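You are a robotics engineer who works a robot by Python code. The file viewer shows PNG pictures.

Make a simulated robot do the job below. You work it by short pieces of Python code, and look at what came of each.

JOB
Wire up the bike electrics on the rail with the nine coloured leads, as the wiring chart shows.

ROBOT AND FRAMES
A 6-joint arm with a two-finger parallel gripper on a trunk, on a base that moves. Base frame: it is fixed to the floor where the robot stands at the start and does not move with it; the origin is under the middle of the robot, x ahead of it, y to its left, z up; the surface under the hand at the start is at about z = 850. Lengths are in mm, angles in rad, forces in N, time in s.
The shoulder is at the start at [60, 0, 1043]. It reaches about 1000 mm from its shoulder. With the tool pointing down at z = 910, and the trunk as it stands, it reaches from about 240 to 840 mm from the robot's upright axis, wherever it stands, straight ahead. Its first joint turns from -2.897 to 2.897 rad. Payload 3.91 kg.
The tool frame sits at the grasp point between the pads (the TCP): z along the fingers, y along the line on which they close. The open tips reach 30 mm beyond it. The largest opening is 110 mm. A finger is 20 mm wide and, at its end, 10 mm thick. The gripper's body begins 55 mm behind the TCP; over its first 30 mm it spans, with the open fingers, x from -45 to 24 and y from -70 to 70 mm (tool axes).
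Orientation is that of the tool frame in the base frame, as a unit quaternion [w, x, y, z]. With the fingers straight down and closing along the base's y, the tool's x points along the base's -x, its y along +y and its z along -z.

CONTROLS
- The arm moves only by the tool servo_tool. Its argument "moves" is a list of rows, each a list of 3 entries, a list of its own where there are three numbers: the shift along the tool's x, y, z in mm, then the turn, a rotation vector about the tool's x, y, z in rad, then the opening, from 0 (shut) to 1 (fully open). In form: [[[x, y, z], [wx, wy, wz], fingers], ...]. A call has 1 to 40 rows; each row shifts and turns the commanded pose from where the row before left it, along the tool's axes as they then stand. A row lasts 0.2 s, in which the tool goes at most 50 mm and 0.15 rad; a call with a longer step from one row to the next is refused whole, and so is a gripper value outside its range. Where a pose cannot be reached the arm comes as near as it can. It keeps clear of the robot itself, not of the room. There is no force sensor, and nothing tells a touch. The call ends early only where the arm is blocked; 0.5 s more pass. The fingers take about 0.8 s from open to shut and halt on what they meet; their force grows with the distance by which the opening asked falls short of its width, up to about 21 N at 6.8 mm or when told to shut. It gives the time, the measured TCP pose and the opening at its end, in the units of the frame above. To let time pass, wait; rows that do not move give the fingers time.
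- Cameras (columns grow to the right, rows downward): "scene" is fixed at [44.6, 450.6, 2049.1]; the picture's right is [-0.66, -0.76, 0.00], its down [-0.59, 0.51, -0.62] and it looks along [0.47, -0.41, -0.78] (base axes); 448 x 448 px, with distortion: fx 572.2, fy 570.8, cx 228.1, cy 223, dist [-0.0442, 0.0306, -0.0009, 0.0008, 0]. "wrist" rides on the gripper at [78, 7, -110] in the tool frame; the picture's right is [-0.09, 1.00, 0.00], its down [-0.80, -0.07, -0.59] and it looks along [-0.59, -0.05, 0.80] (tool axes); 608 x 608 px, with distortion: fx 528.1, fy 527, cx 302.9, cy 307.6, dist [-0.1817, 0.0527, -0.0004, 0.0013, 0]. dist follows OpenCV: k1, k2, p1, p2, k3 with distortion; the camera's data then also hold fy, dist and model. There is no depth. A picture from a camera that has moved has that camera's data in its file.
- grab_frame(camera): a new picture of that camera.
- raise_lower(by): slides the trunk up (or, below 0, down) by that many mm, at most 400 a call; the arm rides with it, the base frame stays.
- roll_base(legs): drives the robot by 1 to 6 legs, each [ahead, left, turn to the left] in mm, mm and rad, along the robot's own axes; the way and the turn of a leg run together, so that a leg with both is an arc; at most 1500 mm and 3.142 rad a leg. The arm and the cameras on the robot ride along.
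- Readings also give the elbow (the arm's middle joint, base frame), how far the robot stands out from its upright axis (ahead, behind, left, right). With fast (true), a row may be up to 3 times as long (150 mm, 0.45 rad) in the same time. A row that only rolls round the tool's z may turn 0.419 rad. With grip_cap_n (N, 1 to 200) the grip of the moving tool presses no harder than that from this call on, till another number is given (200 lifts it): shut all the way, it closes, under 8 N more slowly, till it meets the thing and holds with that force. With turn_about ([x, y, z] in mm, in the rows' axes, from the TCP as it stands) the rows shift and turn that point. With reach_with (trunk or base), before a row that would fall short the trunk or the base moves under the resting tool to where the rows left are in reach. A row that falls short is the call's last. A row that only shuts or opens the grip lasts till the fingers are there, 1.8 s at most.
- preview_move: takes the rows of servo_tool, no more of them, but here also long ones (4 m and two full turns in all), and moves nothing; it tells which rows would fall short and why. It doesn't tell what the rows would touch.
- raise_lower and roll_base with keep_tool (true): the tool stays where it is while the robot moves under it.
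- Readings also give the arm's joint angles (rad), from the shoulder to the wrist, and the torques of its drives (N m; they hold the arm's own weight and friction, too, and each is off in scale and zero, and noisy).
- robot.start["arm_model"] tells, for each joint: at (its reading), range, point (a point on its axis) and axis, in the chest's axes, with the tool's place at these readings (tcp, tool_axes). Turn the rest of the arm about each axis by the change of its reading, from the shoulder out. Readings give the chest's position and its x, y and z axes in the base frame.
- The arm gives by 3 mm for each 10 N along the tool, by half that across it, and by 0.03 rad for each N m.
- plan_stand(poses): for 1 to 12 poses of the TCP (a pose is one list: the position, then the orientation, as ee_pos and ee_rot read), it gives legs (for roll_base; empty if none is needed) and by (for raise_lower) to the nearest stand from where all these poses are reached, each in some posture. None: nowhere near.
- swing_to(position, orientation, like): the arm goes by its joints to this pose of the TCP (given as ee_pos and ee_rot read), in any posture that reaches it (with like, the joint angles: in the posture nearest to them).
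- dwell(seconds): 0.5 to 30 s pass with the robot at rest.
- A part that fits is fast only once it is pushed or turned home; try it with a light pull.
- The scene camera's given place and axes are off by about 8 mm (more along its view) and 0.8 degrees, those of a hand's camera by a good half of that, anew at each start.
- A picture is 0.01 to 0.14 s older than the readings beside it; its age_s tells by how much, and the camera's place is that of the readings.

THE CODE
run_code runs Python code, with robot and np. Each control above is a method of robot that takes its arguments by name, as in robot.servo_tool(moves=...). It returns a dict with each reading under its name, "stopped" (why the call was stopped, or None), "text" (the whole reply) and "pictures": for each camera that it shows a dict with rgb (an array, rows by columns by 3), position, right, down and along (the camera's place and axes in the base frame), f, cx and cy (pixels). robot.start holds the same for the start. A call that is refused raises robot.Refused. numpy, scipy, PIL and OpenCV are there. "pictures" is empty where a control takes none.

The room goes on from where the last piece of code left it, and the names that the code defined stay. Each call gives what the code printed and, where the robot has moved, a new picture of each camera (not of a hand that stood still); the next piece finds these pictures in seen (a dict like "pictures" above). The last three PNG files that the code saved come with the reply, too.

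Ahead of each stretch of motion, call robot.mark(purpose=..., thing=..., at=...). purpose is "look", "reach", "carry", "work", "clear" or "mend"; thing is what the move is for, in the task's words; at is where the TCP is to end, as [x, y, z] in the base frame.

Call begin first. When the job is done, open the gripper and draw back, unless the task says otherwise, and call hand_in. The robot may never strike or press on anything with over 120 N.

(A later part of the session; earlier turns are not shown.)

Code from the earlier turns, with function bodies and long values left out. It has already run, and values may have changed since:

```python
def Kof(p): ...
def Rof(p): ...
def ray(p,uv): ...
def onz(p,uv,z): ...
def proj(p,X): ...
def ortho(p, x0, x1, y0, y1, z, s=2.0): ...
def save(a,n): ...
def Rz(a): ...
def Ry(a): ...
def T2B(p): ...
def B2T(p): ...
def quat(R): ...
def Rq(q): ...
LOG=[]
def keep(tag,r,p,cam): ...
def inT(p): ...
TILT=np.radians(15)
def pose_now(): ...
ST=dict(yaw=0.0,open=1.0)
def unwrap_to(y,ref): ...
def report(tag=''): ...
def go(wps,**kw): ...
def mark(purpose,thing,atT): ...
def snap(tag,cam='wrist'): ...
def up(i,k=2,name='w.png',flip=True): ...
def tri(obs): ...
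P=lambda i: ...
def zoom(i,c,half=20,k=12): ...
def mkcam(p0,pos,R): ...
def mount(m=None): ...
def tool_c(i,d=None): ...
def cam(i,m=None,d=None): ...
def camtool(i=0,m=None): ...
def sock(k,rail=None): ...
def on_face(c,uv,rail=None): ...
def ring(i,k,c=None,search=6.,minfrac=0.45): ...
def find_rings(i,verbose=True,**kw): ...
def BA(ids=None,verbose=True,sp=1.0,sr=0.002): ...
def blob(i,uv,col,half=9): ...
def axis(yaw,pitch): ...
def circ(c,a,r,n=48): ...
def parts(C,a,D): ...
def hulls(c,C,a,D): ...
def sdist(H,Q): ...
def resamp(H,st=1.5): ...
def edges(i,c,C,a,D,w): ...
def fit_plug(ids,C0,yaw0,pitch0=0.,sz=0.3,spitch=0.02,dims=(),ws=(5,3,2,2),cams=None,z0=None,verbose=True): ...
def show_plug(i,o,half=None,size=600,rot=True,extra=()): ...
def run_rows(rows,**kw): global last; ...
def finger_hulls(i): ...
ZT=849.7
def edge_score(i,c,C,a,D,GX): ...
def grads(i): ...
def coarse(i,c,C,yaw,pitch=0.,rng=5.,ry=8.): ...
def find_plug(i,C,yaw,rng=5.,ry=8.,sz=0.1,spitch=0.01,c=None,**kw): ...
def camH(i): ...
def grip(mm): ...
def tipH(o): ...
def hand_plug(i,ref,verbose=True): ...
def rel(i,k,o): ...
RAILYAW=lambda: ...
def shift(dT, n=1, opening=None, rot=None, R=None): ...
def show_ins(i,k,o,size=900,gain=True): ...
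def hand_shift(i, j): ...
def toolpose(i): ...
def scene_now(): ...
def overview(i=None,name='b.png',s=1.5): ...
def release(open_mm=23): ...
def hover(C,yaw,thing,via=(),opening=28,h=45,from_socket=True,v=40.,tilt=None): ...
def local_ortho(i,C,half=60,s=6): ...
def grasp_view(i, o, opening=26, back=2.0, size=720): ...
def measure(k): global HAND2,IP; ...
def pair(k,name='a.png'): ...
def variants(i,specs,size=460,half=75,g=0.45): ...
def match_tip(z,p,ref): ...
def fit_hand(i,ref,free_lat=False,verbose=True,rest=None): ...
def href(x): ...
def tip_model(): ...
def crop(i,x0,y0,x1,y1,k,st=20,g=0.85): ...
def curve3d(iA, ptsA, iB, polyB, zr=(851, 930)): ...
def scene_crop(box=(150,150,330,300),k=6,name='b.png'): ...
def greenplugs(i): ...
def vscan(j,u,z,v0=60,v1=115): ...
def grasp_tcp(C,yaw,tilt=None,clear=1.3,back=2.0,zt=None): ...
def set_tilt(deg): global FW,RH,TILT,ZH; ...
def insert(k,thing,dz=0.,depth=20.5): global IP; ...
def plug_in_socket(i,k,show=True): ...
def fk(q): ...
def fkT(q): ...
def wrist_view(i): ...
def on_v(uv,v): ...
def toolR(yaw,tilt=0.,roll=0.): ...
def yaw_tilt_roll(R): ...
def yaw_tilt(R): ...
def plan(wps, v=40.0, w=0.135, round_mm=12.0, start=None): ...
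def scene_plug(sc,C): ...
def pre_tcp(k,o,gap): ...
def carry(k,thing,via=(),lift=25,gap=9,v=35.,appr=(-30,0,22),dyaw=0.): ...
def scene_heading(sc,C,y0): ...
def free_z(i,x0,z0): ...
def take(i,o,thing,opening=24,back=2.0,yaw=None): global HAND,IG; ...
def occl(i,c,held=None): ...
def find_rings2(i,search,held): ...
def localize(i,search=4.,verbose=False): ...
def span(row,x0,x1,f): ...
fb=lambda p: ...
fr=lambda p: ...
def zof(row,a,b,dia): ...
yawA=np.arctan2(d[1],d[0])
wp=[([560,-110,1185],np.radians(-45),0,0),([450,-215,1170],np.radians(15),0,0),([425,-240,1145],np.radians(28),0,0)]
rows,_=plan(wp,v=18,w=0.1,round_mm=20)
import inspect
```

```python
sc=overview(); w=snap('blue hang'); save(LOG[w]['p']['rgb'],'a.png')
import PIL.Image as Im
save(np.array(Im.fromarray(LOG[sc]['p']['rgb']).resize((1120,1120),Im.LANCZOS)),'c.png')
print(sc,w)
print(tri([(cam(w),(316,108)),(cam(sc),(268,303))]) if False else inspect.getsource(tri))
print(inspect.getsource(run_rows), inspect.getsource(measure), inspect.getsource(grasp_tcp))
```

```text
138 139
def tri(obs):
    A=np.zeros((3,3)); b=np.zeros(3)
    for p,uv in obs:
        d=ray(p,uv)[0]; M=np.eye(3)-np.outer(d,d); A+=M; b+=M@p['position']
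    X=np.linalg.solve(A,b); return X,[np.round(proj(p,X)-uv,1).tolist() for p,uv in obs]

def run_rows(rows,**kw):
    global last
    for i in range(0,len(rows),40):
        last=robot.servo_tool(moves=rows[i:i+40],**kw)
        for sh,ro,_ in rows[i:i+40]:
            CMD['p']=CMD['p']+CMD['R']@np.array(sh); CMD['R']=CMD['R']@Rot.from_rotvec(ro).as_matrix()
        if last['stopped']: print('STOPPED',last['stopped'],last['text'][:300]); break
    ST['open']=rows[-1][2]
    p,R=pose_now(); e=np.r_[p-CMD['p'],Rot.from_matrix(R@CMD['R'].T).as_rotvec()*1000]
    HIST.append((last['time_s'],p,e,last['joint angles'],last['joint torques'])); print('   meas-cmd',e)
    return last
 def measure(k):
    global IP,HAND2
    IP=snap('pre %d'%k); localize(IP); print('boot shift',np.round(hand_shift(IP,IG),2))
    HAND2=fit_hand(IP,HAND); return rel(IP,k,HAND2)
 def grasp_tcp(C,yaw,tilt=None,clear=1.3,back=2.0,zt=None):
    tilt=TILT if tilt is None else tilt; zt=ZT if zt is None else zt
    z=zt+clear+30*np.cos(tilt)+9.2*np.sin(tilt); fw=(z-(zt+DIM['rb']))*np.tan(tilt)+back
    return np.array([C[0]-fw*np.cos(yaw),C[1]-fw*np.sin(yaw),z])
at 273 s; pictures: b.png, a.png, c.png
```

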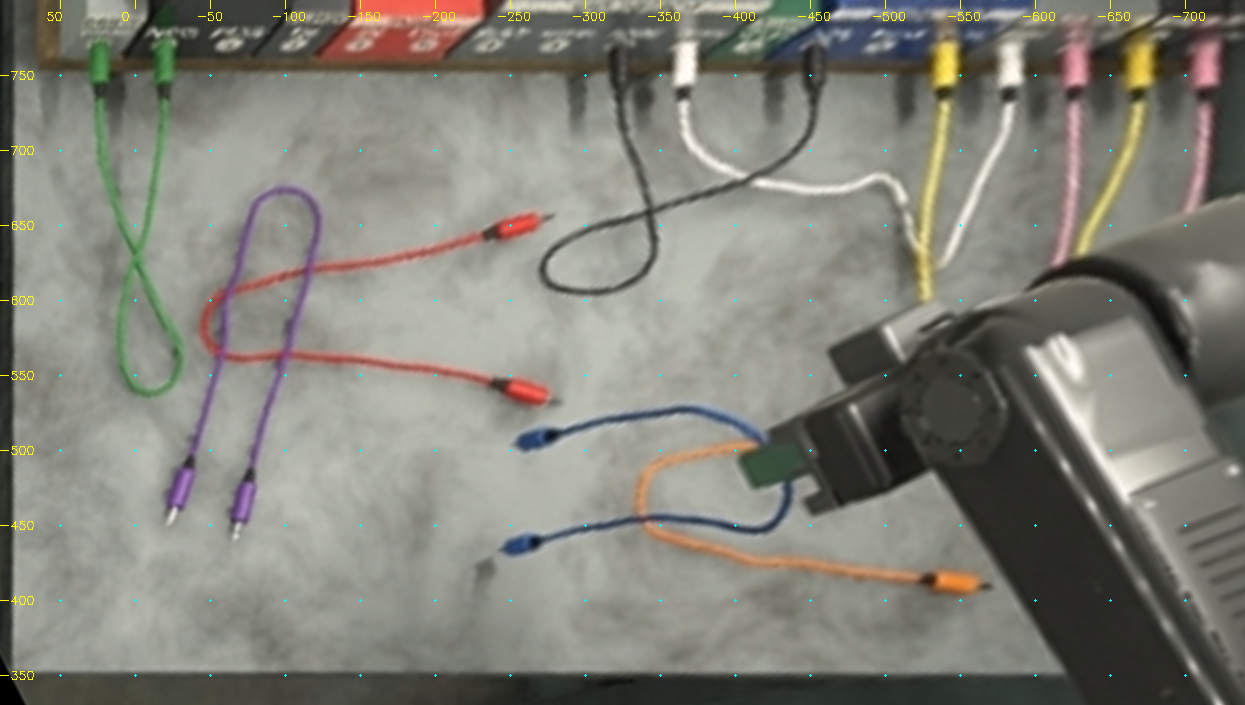

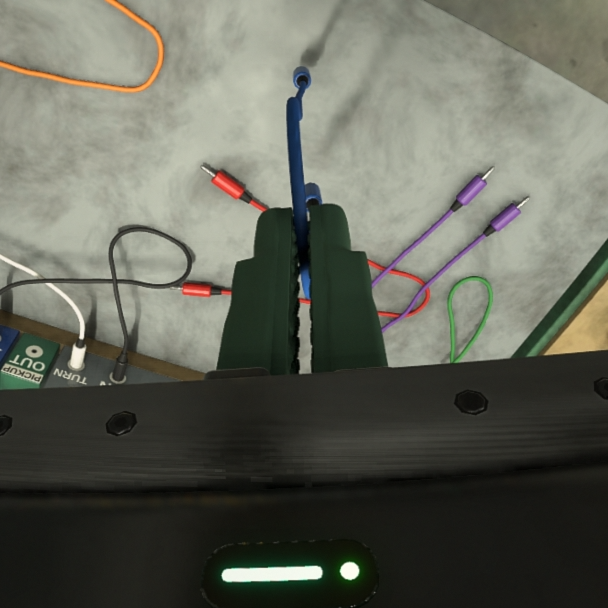

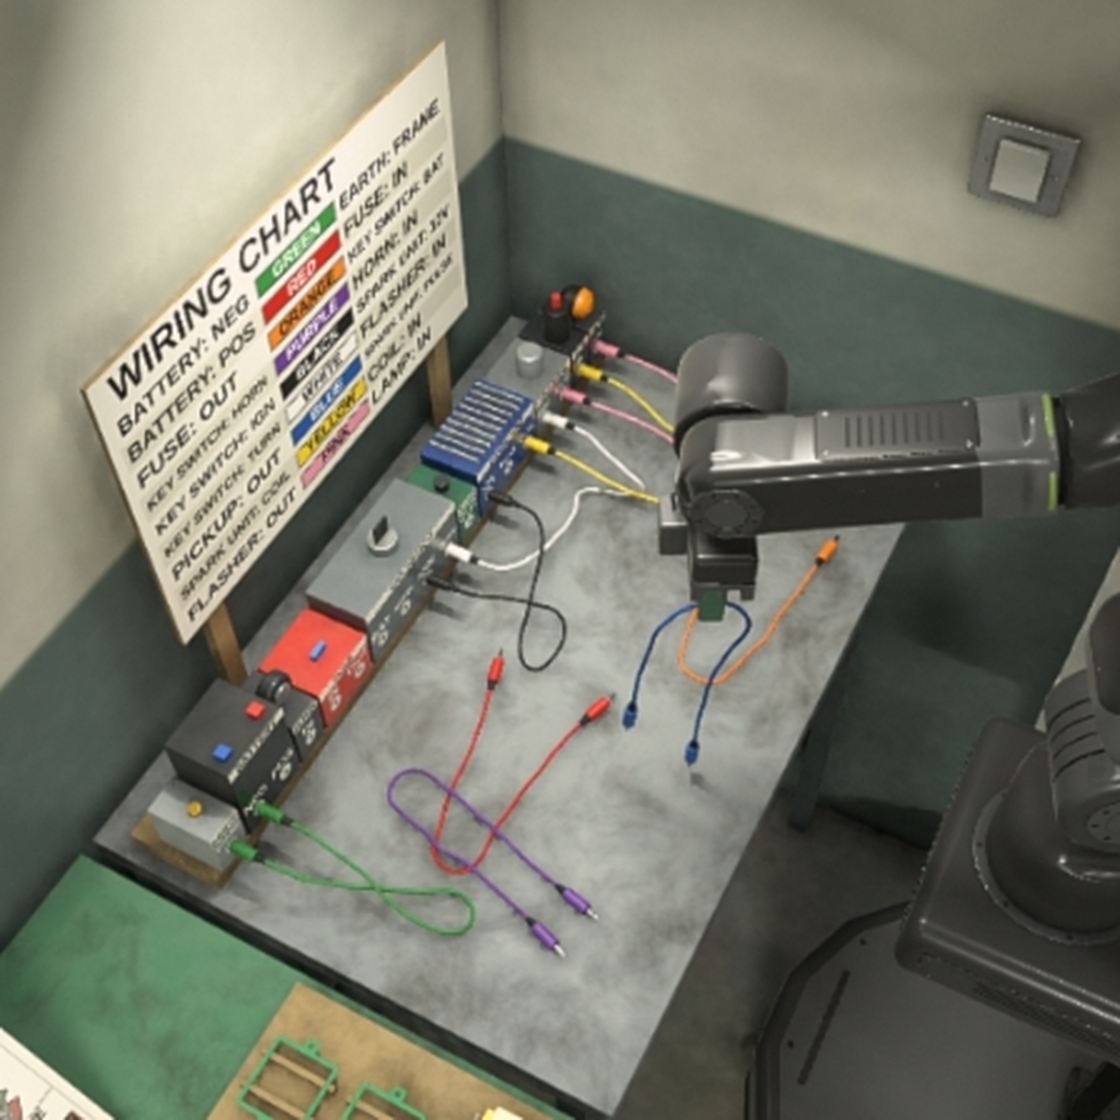

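```python
sc=scene_now(); w=snap('blue hang')
save(np.hstack([crop(w,220,20,400,240,3)[:660],crop(sc,220,230,330,340,6)[:660]]),'a.png')
for a,b in (((301,78),(277,301)),((311,194),(252,286))):
    print(tri([(cam(w),np.array(a,float)),(cam(sc),np.array(b,float))]))
for uv in [(198,268),(239,284),(218,375),(230,360),(331,220)]:
    print(uv,onz(cam(sc),blob(sc,np.array(uv,float),None,8),ZT+6))
for uv in [(229,184),(195,289),(471,190),(504,216)]:
    print(uv,onz(cam(w),np.array(uv,float),ZT+6))
```

```text
(array([ 427.43, -237.94,  890.68]), [[-0.5, 1.3], [0.4, 0.2]])
(array([ 479.17, -211.15,  954.65]), [[-2.1, 3.4], [0.8, 0.8]])
(198, 268) [ 646.48 -253.93  855.7 ]
(239, 284) [ 536.13 -260.13  855.7 ]
(218, 375) [472.07 -29.92 855.7 ]
(230, 360) [462.74 -71.31 855.7 ]
(331, 220) [ 408.72 -545.01  855.7 ]
(229, 184) [ 533.61 -256.21  855.7 ]
(195, 289) [ 644.42 -252.79  855.7 ]
(471, 190) [460.68 -69.9  855.7 ]
(504, 216) [469.39 -29.5  855.7 ]
at 273 s; pictures: a.png
```

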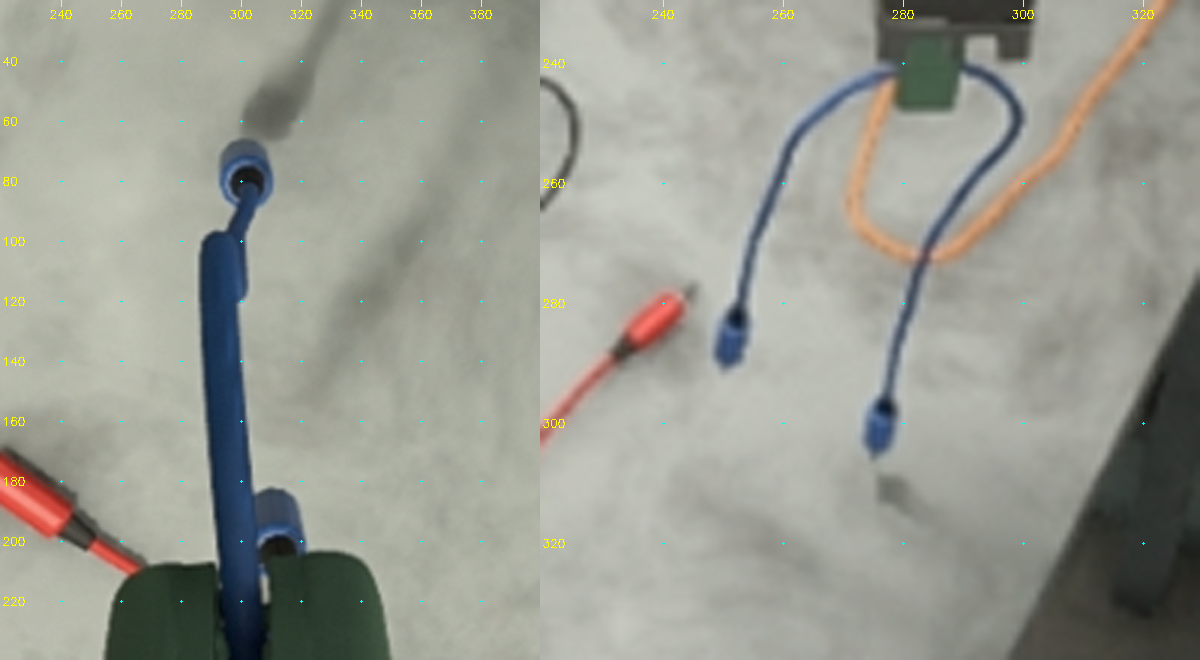

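```python
y=ST['yaw']; print(np.degrees(y))
wp=[((415,-200,1136),y,0,0),((419,-216,1105),y,0,0),((428,-243,1062),y,0,0),((470,-315,1020),y+.03,0,0),((520,-382,960),y+.05,0,0),((553,-422,900),y+.06,0,0)]
wp=[(np.array(a,float),b,c,d) for a,b,c,d in wp]
rows,_=plan(wp,v=18,round_mm=8); print(len(rows),robot.preview_move(moves=rows[:40])['text'][:200])
mark('carry','blue lead, laid out in front of its sockets',wp[-1][0]); go(wp,v=18,round_mm=8)
sc=overview()
```

```text
28.0
23 every row is in reach
   meas-cmd [-5.78 -0.67 -3.46 -0.55  3.43 -2.83]
go(23) t 279.0 pos [ 554.86 -422.41  898.9 ] yaw 31.32 tilt 0.05 roll -0.15 open 3.9 q [0.112, 0.747, 0.0, 1.595, -0.002, 0.796, -0.654]
   err [ 1.86 -0.41 -1.1 ]
at 279 s; pictures: scene, wrist, b.png
```

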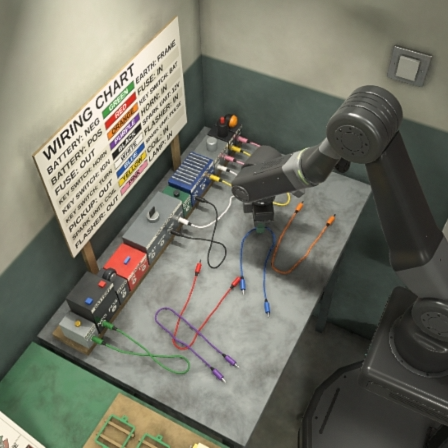

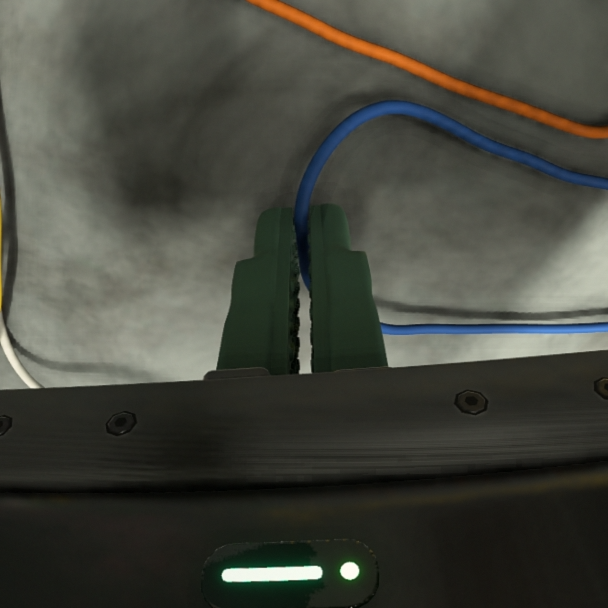

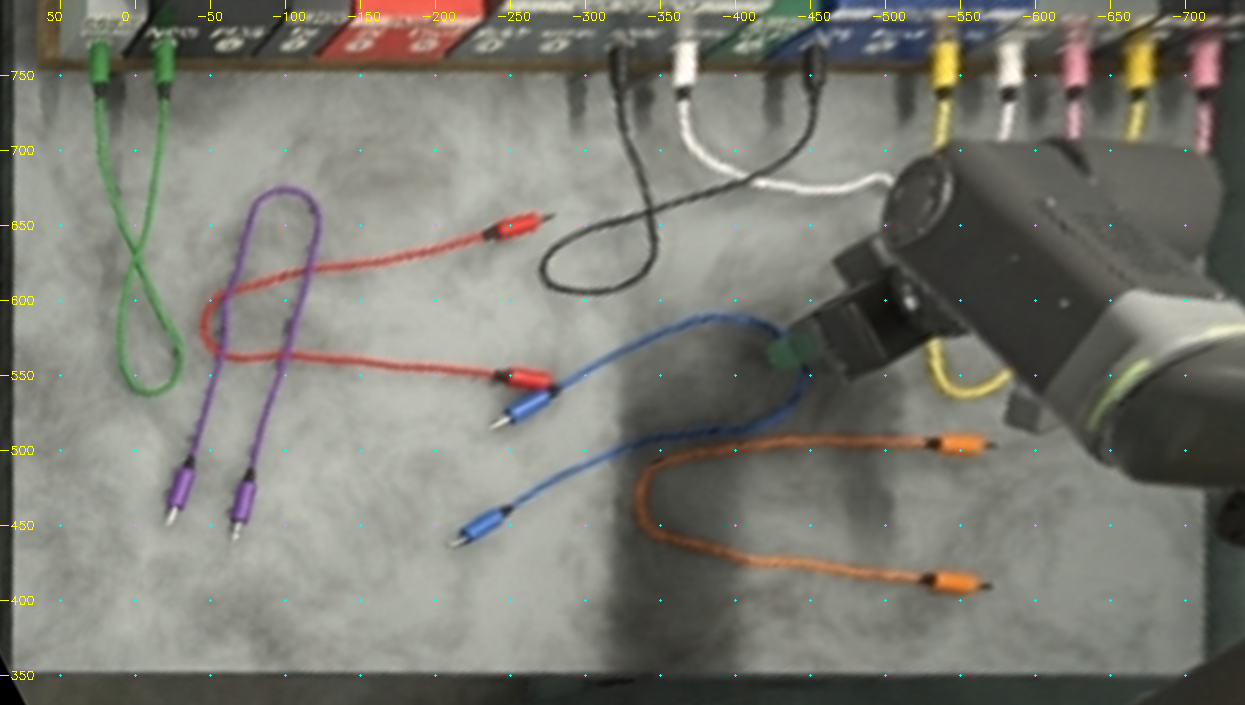

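```python
save(crop(sc,215,250,295,330,10),'a.png')
```

```text
at 279 s; pictures: a.png
```

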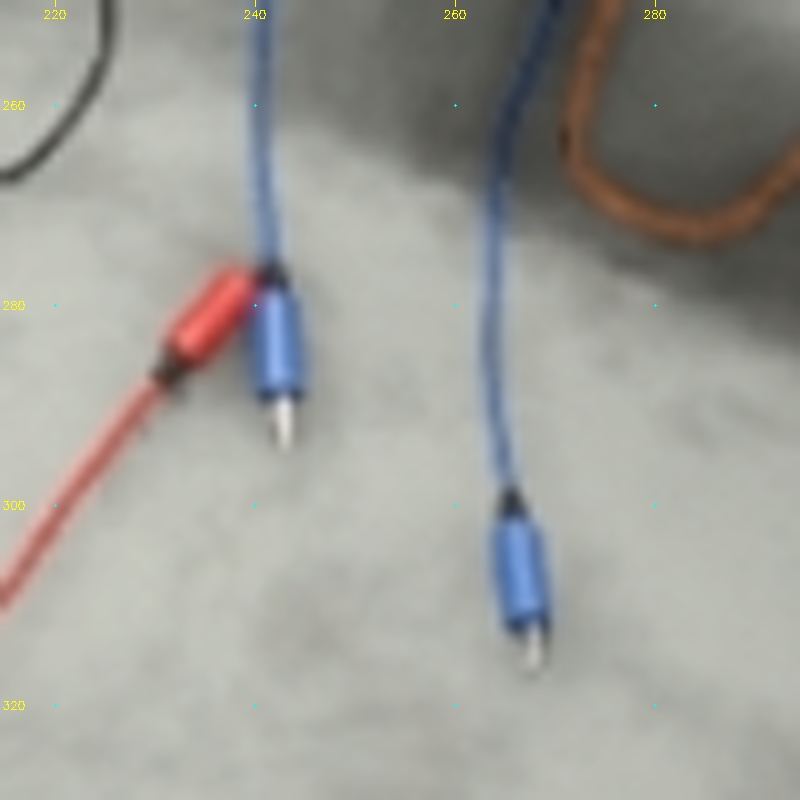

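```python
y=ST['yaw']
wp=[(np.array((551,-450,900.)),y+.03,0,0),(np.array((556,-487,896.)),y,0,0)]
mark('carry','blue lead, laid out in front of its sockets',wp[-1][0]); go(wp,v=16,round_mm=8)
sc=overview()
```

```text
meas-cmd [-4.22  0.86 -2.53  3.43  3.79  1.35]
go(6) t 280.4 pos [ 557.75 -485.47  896.9 ] yaw 31.68 tilt 0.10 roll 0.21 open 3.9 q [0.241, 0.784, 0.0, 1.525, 0.002, 0.831, -0.791]
   err [1.75 1.53 0.9 ]
at 280 s; pictures: scene, wrist, b.png
```

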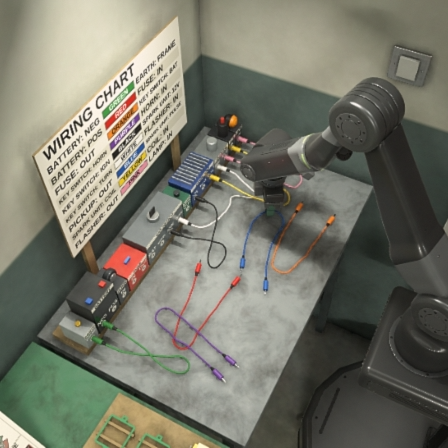

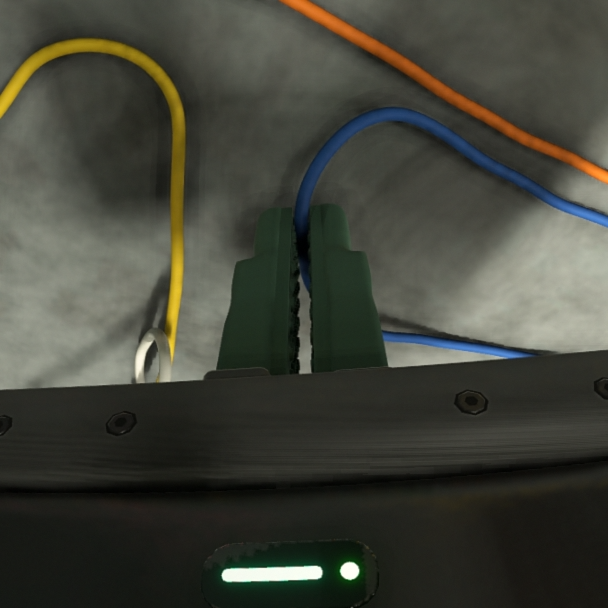

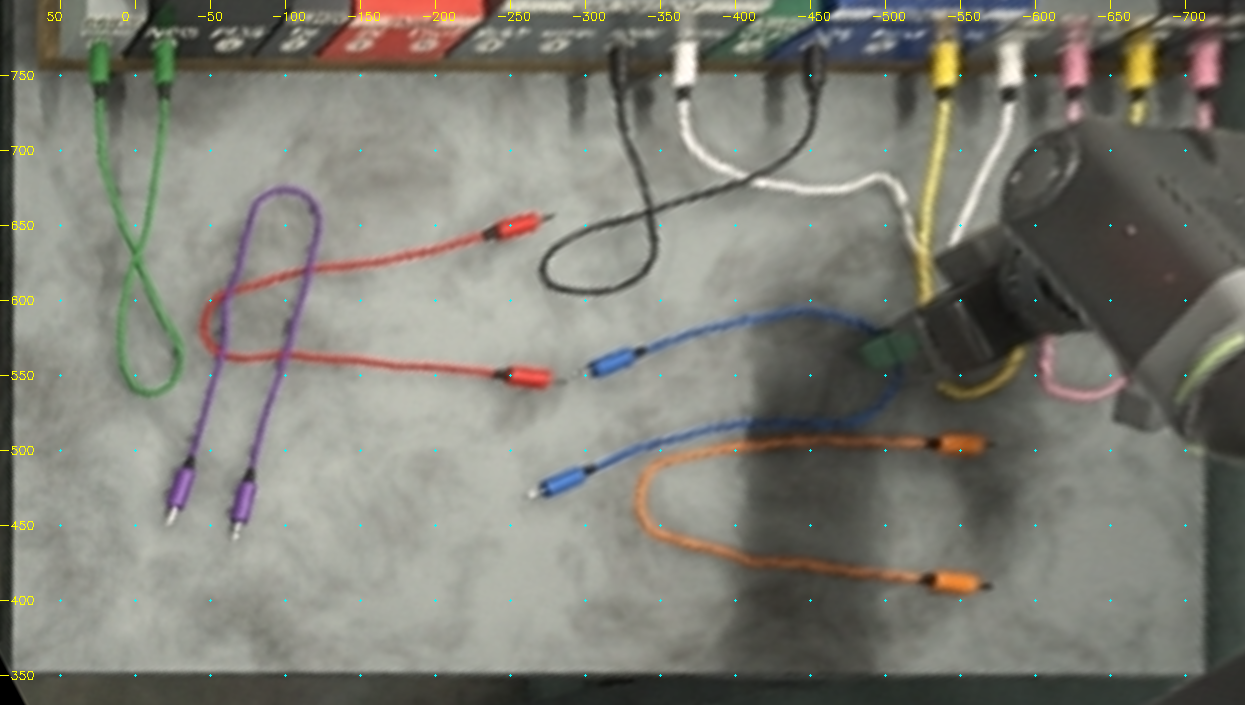

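```python
print(np.degrees(TILT))
C=scene_plug(sc,[559,-318]); yaw=scene_heading(sc,C,np.radians(110)); print(C,np.degrees(yaw))
p,_=pose_now(); y=ST['yaw']
mark('clear','let go of the blue lead',p+[0,0,40]); run_rows([[[0,0,0],[0,0,0],16/110]],grip_cap_n=200)
yaw=np.radians(110)
i=hover(C,yaw,'blue plug',via=[(p+[0,0,22],y,0,16),(p+[0,12,48],y+.1,np.radians(3),20)],opening=28,from_socket=False)
o=find_plug(i,C,yaw,rng=8,ry=12); save(grasp_view(i,o,24,back=2,size=480),'a.png'); sc=overview()
```

```text
14.999999999999998
[ 555.31 -317.74  855.7 ] 113.0
   meas-cmd [-4.1   0.6  -2.83  1.25  5.6   1.34]
   meas-cmd [-4.88  1.29 -2.09 -1.17  5.58  0.83]
go(12) t 284.4 pos [ 557.71 -325.63  927.9 ] yaw 109.97 tilt 14.87 roll 0.05 open 27.6 q [0.019, 0.721, 0.0, 1.501, 0.283, 1.031, -2.093]
   err [-0.74  0.73  0.54]
plug [ 556.33 -307.9   855.7 ] yaw 102.8 pitch 0.1 {} n 110 rms 0.55
at 284 s; pictures: scene, wrist, a.png, b.png
```

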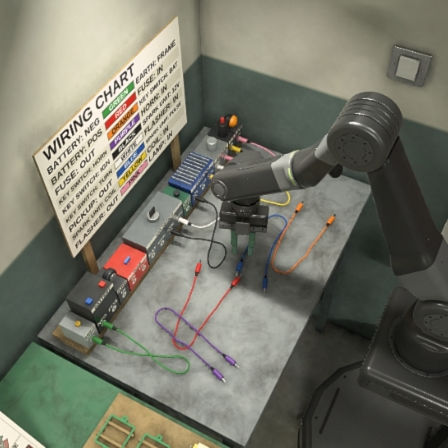

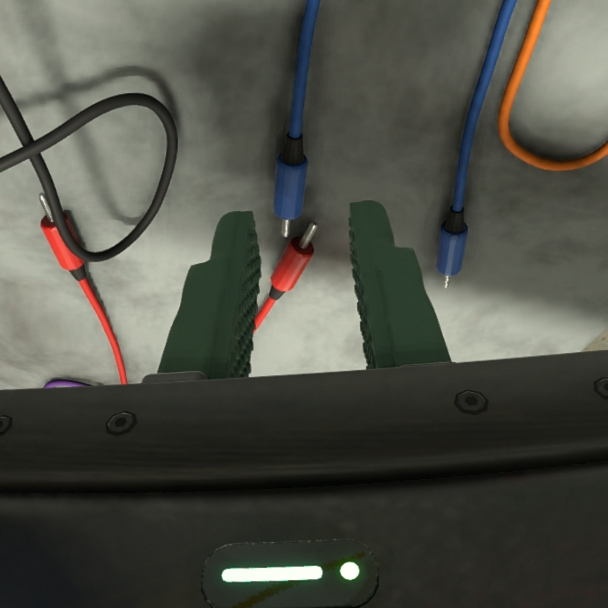

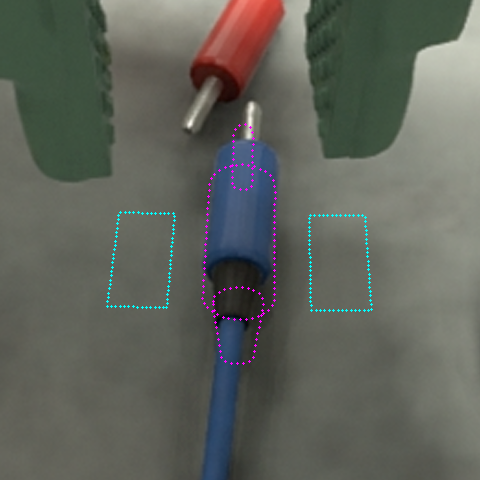

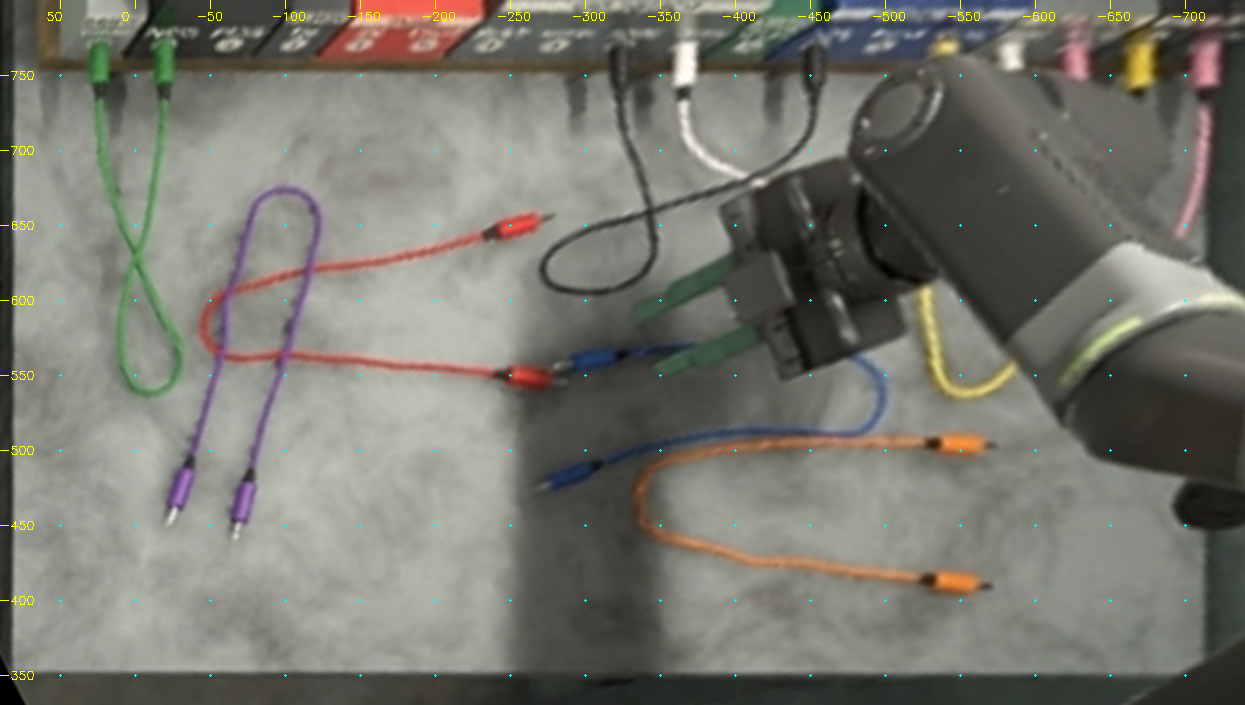

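```python
C=onz(cam(i),np.array((291,189.)),ZT+6); print(C)
o=find_plug(i,C,np.radians(101),rng=4,ry=6); save(grasp_view(i,o,24,back=2,size=600),'a.png')
```

```text
[ 554.2  -300.53  855.7 ]
plug [ 555.18 -301.94  855.68] yaw 99.8 pitch -0.2 {} n 139 rms 0.43
at 284 s; pictures: a.png
```

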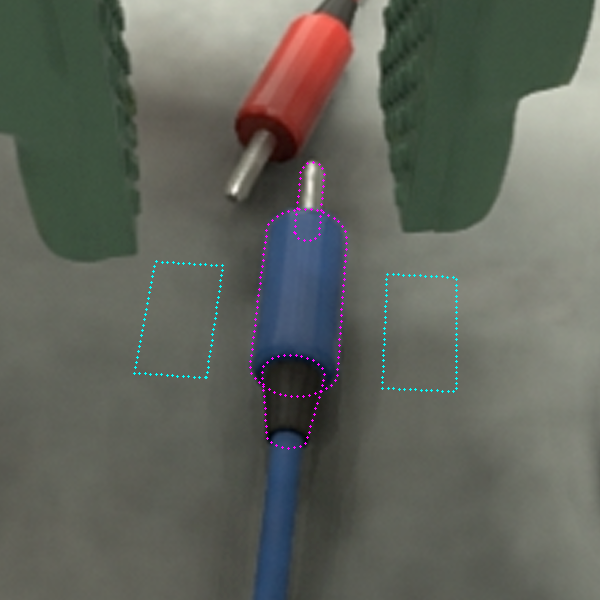

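```python
if take(i,o,'blue plug',23,back=2.0):
    e,aT=carry(12,'blue plug',via=[([575,-315,945],88),([635,-345,965],55),([680,-410,962],22)],appr=(-16,2,34),dyaw=3); pair(12)
sc=overview()
```

```text
meas-cmd [-5.81  0.55 -3.18  3.88  3.88  3.61]
go(4) t 285.7 pos [ 555.86 -311.93  881.  ] yaw 100.07 tilt 15.24 roll -0.14 open 22.8 q [0.0, 0.787, 0.0, 1.546, 0.34, 0.88, -1.969]
   err [-0.88 -0.94 -0.86]
   meas-cmd [-5.96 -0.68 -1.48  2.62  5.42  3.83]
opening 10.5
in hand [ 10.44  -0.12 -26.72] yaw -0.3 pitch -0.5 tip [ 36.89  -0.24 -26.94] n 57 rms 0.22
dz -0.5089100036152558
   meas-cmd [-5.22 -0.27 -2.96 -0.14 -1.67  1.4 ]
go(16) t 290.1 pos [ 701.01 -466.83  919.4 ] yaw -0.38 tilt 15.41 roll -0.16 open 10.5 q [0.169, 0.888, 0.0, 1.232, 0.056, 0.756, -0.195]
   err [-0.05 -0.05 -0.29]
loc 147 rings [(10, 72), (11, 19), (12, 23), (14, 29), (15, 16)] d [ 0.91  0.16 -0.34] rms 0.22
boot shift [ 0.06 -1.    0.24]
in hand [ 10.4   -0.14 -26.71] yaw 0.0 pitch -0.5 tip [ 36.85  -0.13 -26.94] n 78 rms 0.44
socket - tip (u,v,z) [ 7.65  0.16 -0.38] pin yaw -0.37 pitch -0.15
at 290 s; pictures: scene, wrist, a.png, b.png
```

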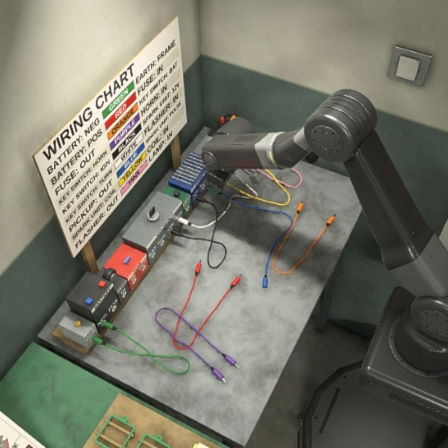

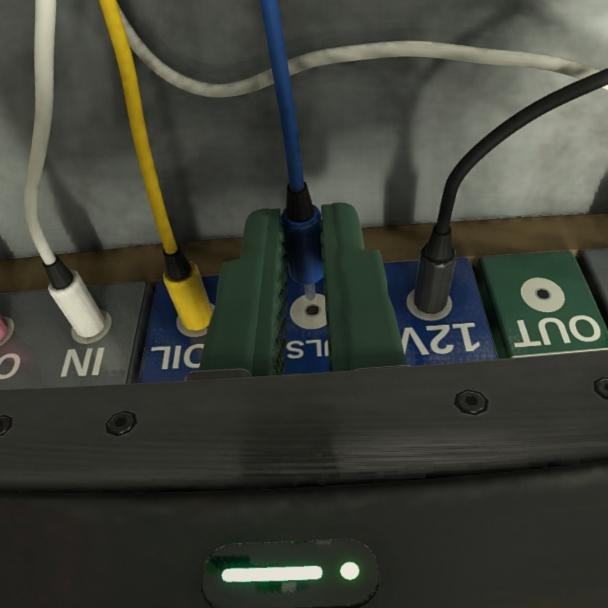

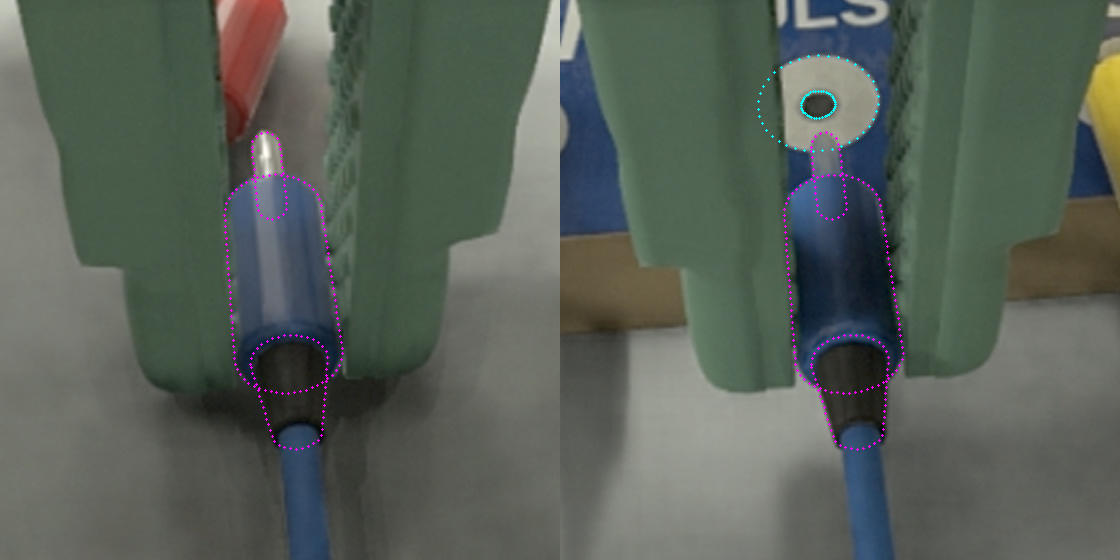

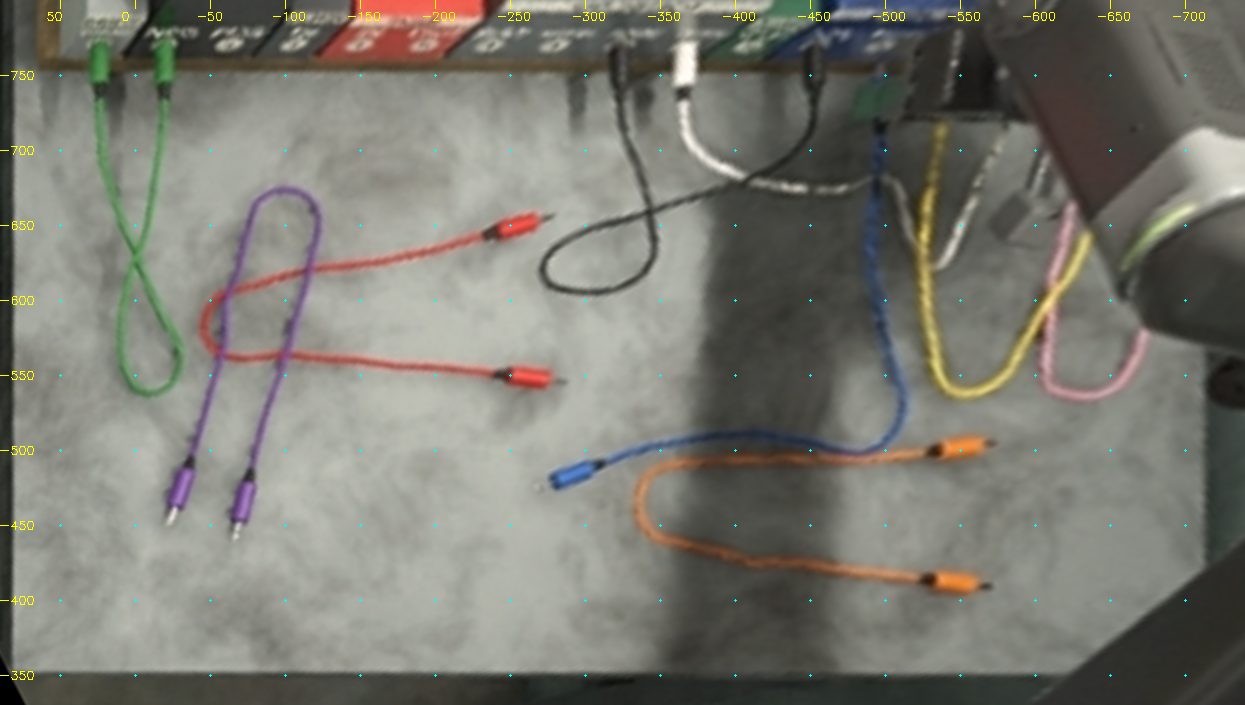

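```python
ok=insert(12,'blue'); print(ok)
if ok:
    sc=scene_now(); C=scene_plug(sc,[482,-292]); yaw=scene_heading(sc,C,np.radians(110)); print(C,np.degrees(yaw))
    release()
    i=hover(C,yaw,'second blue plug',via=[(np.array([600,-400,968.]),np.radians(45),TILT,28)],opening=28)
    o=find_plug(i,C,yaw,rng=8,ry=12); save(grasp_view(i,o,24,back=2,size=480),'a.png'); sc=overview()
```

```text
socket - tip (u,v,z) [ 7.65  0.16 -0.38] pin yaw -0.37 pitch -0.15
   meas-cmd [-4.45 -0.81 -1.44  0.28  0.54  1.09]
loc 149 rings [(10, 72), (11, 26), (12, 20), (14, 26)] d [ 0.32  0.63 -0.94] rms 0.27
socket - tip (u,v,z) [ 3.08 -0.17  0.48] pin yaw -0.34 pitch -0.28
   meas-cmd [-11.6   -0.04  -2.06   1.75  18.69   0.88]
loc 150 rings [(10, 72), (11, 34), (13, 17), (14, 31)] d [ 0.59  0.08 -0.18] rms 0.26
socket - tip (u,v,z) [-13.6    0.1    0.13] pin yaw -0.45 pitch -1.24
PRESSED depth 13.32 slip -0.28 (0.91) wrist torque -3.57
   meas-cmd [-0.93 -0.07 -3.39 -2.35 -1.24  3.09]
loc 151 rings [(10, 72), (11, 34), (13, 16), (14, 32)] d [-0.88  0.14  0.24] rms 0.26
socket - tip (u,v,z) [-13.6    0.08   0.01] pin yaw -0.38 pitch -0.07
PULLED depth 13.39 slip -0.22 wrist torque 0.71
True
[ 480.86 -290.61  855.7 ] 113.0
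   meas-cmd [-6.25  0.07 -1.29 -2.73 -3.19  3.04]
opening 22.4
   meas-cmd [-5.63  0.05 -2.86 -4.43  3.45 -0.28]
go(17) t 297.9 pos [ 485.59 -298.37  927.  ] yaw 112.81 tilt 15.06 roll 0.39 open 27.4 q [-0.045, 0.614, 0.0, 1.716, 0.305, 0.934, -2.115]
   err [ 1.14  0.68 -0.36]
plug [ 478.01 -288.77  855.68] yaw 110.8 pitch -0.0 {} n 142 rms 0.45
at 298 s; pictures: scene, wrist, a.png, b.png
```

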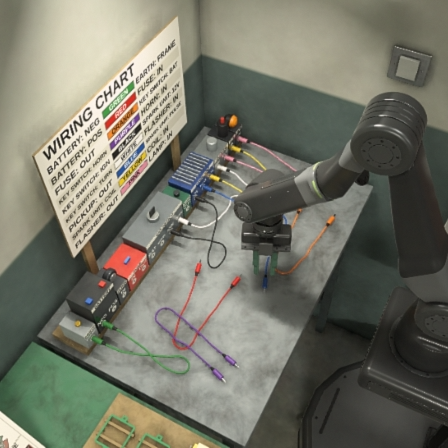

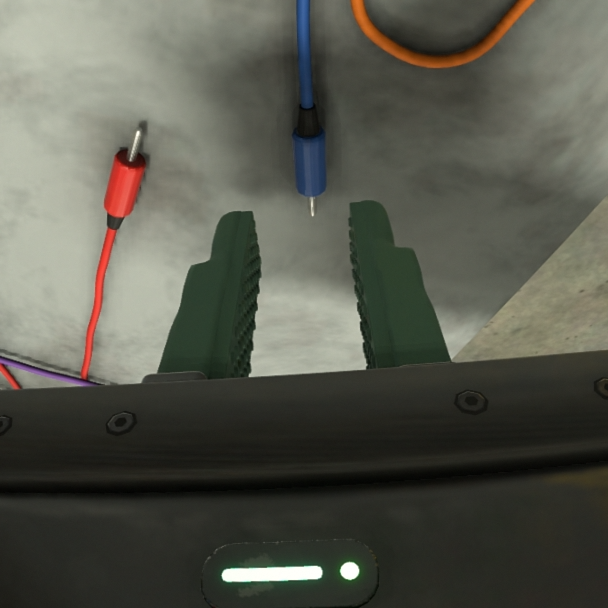

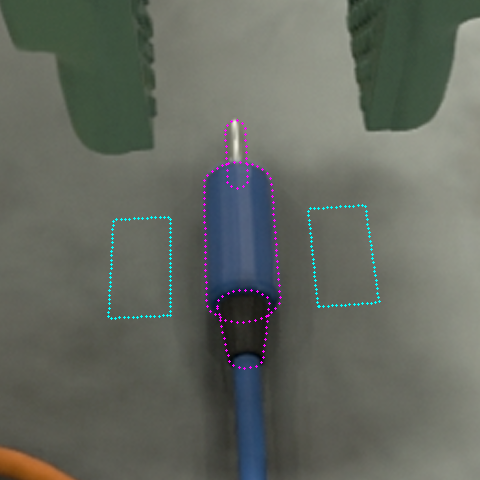

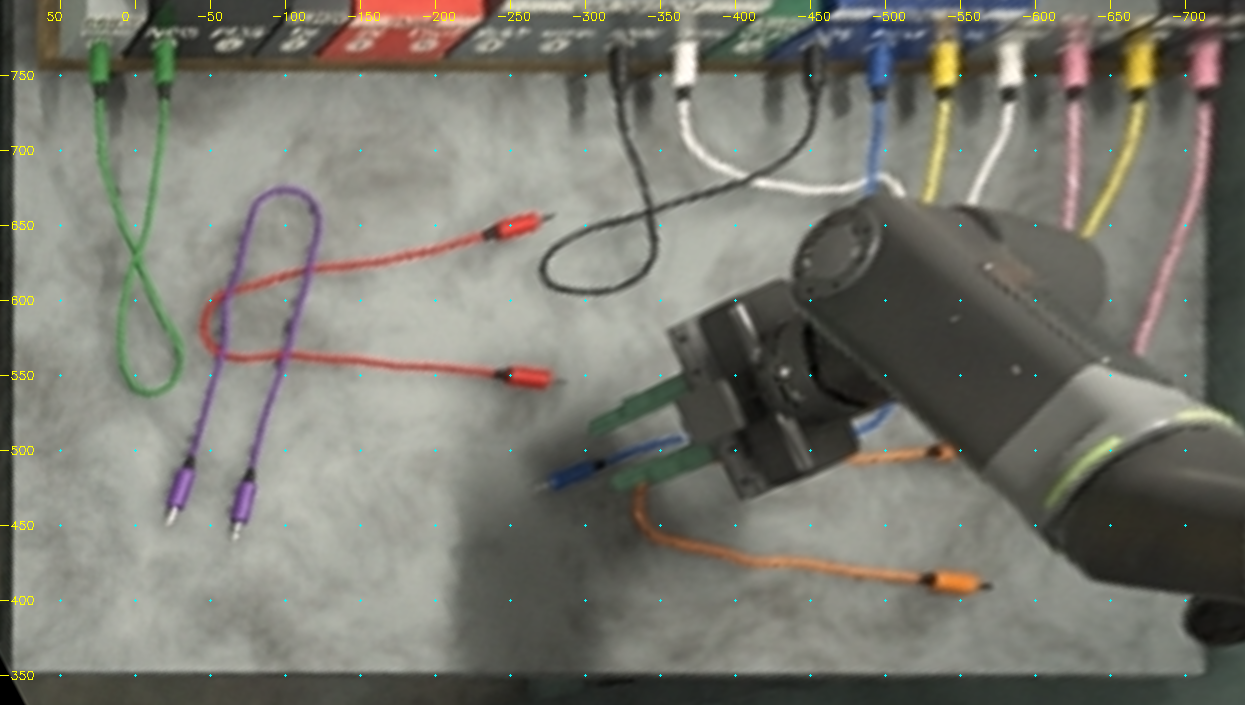

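```python
if take(i,o,'second blue plug',24,back=2.0):
    e,aT=carry(10,'blue plug',via=[([510,-300,945],95),([590,-315,968],58),([660,-360,968],22)],appr=(-11,1,36),dyaw=3); pair(10)
sc=overview()
```

```text
meas-cmd [-4.31 -0.1  -2.12  0.95  6.02  2.47]
go(4) t 299.1 pos [ 482.55 -297.62  882.3 ] yaw 110.95 tilt 15.34 roll -0.00 open 24.5 q [-0.038, 0.703, 0.0, 1.744, 0.353, 0.81, -2.154]
   err [ 1.28 -0.27  1.04]
   meas-cmd [-4.24 -0.46 -1.72  0.95  6.02  2.47]
opening 10.7
in hand [ 11.29  -0.09 -27.18] yaw -0.1 pitch -0.4 tip [ 37.74  -0.14 -27.37] n 54 rms 0.36
dz 0.14108999638472142
   meas-cmd [-6.72 -0.45 -3.44  2.2   0.18  2.56]
go(17) t 303.8 pos [ 697.64 -383.52  919.8 ] yaw -0.24 tilt 15.33 roll 0.07 open 10.8 q [0.03, 0.853, 0.0, 1.312, 0.009, 0.707, -0.026]
   err [-2.92 -0.5  -0.33]
loc 156 rings [(8, 32), (9, 17), (10, 35), (12, 35), (13, 19)] d [ 0.44 -0.87  0.19] rms 0.24
boot shift [ 0.01 -1.    0.25]
in hand [ 11.17  -0.11 -27.18] yaw 0.2 pitch -0.1 tip [ 37.62  -0.   -27.2 ] n 82 rms 0.47
socket - tip (u,v,z) [10.76  1.73 -0.45] pin yaw 0.04 pitch 0.25
at 304 s; pictures: scene, wrist, a.png, b.png
```

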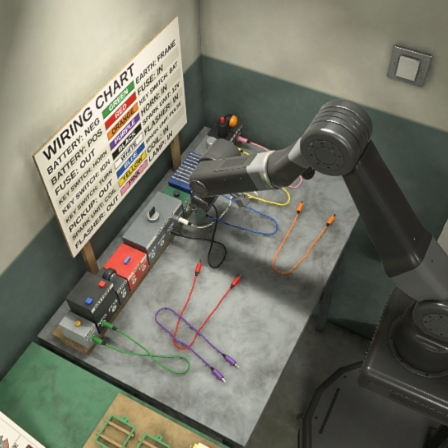

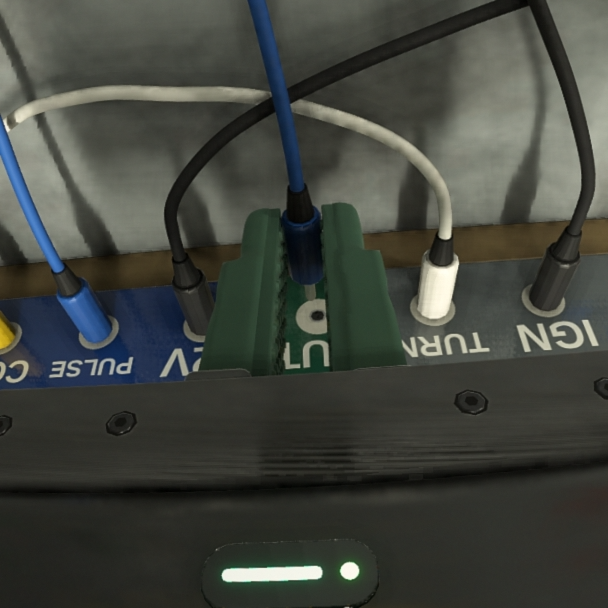

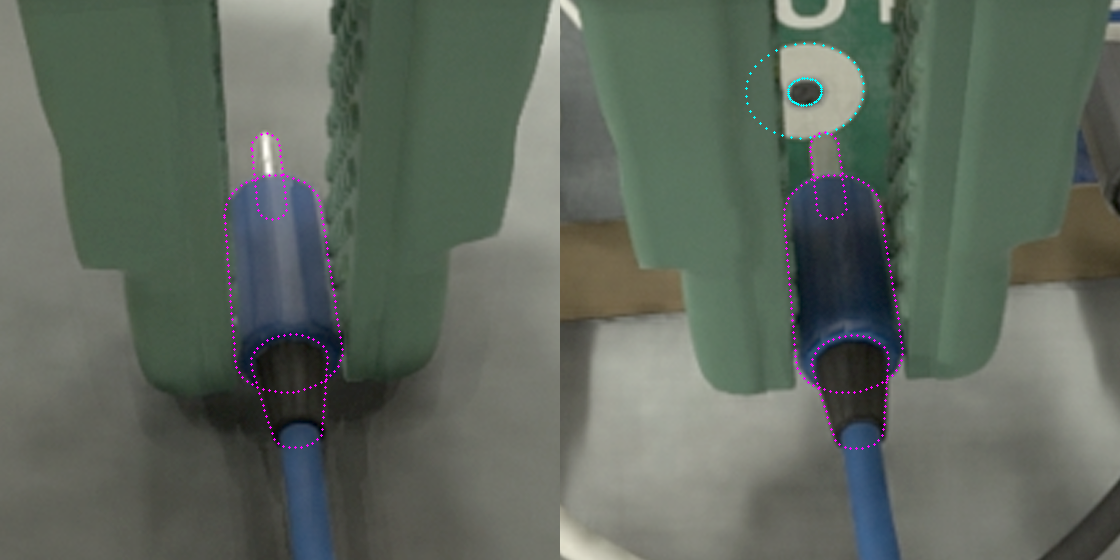

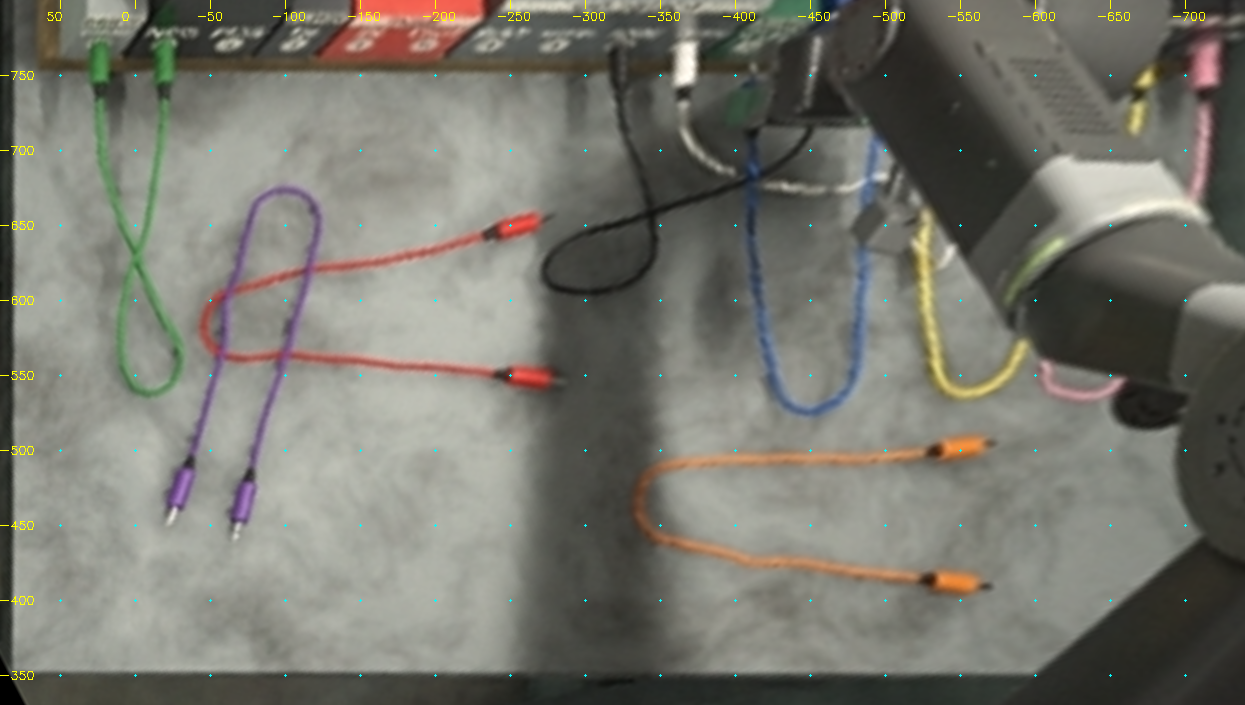

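```python
ok=insert(10,'blue'); print(ok)
sc=scene_now(); save(crop(sc,140,255,250,390,8),'b.png')
```

```text
socket - tip (u,v,z) [10.76  1.73 -0.45] pin yaw 0.04 pitch 0.25
   meas-cmd [-4.96 -0.97 -2.88  2.31  2.18  4.56]
loc 158 rings [(8, 33), (9, 18), (10, 22), (12, 34)] d [-0.01  0.25 -0.36] rms 0.23
socket - tip (u,v,z) [ 2.46 -0.78  0.28] pin yaw 0.13 pitch 0.19
   meas-cmd [-11.95  -1.26  -1.67   1.5   19.01   3.69]
loc 159 rings [(8, 35), (9, 30), (11, 27), (12, 35)] d [ 0.43  0.27 -0.86] rms 0.19
socket - tip (u,v,z) [-13.7   -0.04   0.15] pin yaw 0.03 pitch -0.83
PRESSED depth 13.51 slip -0.18 (0.93) wrist torque -4.13
   meas-cmd [-1.93 -0.41 -2.88  1.45 -3.71  2.46]
loc 160 rings [(8, 33), (9, 29), (11, 19), (12, 35)] d [ 0.04 -0.25 -0.15] rms 0.22
socket - tip (u,v,z) [-13.59  -0.1   -0.02] pin yaw 0.04 pitch 0.54
PULLED depth 13.51 slip -0.08 wrist torque 1.12
True
at 307 s; pictures: scene, wrist, b.png
```

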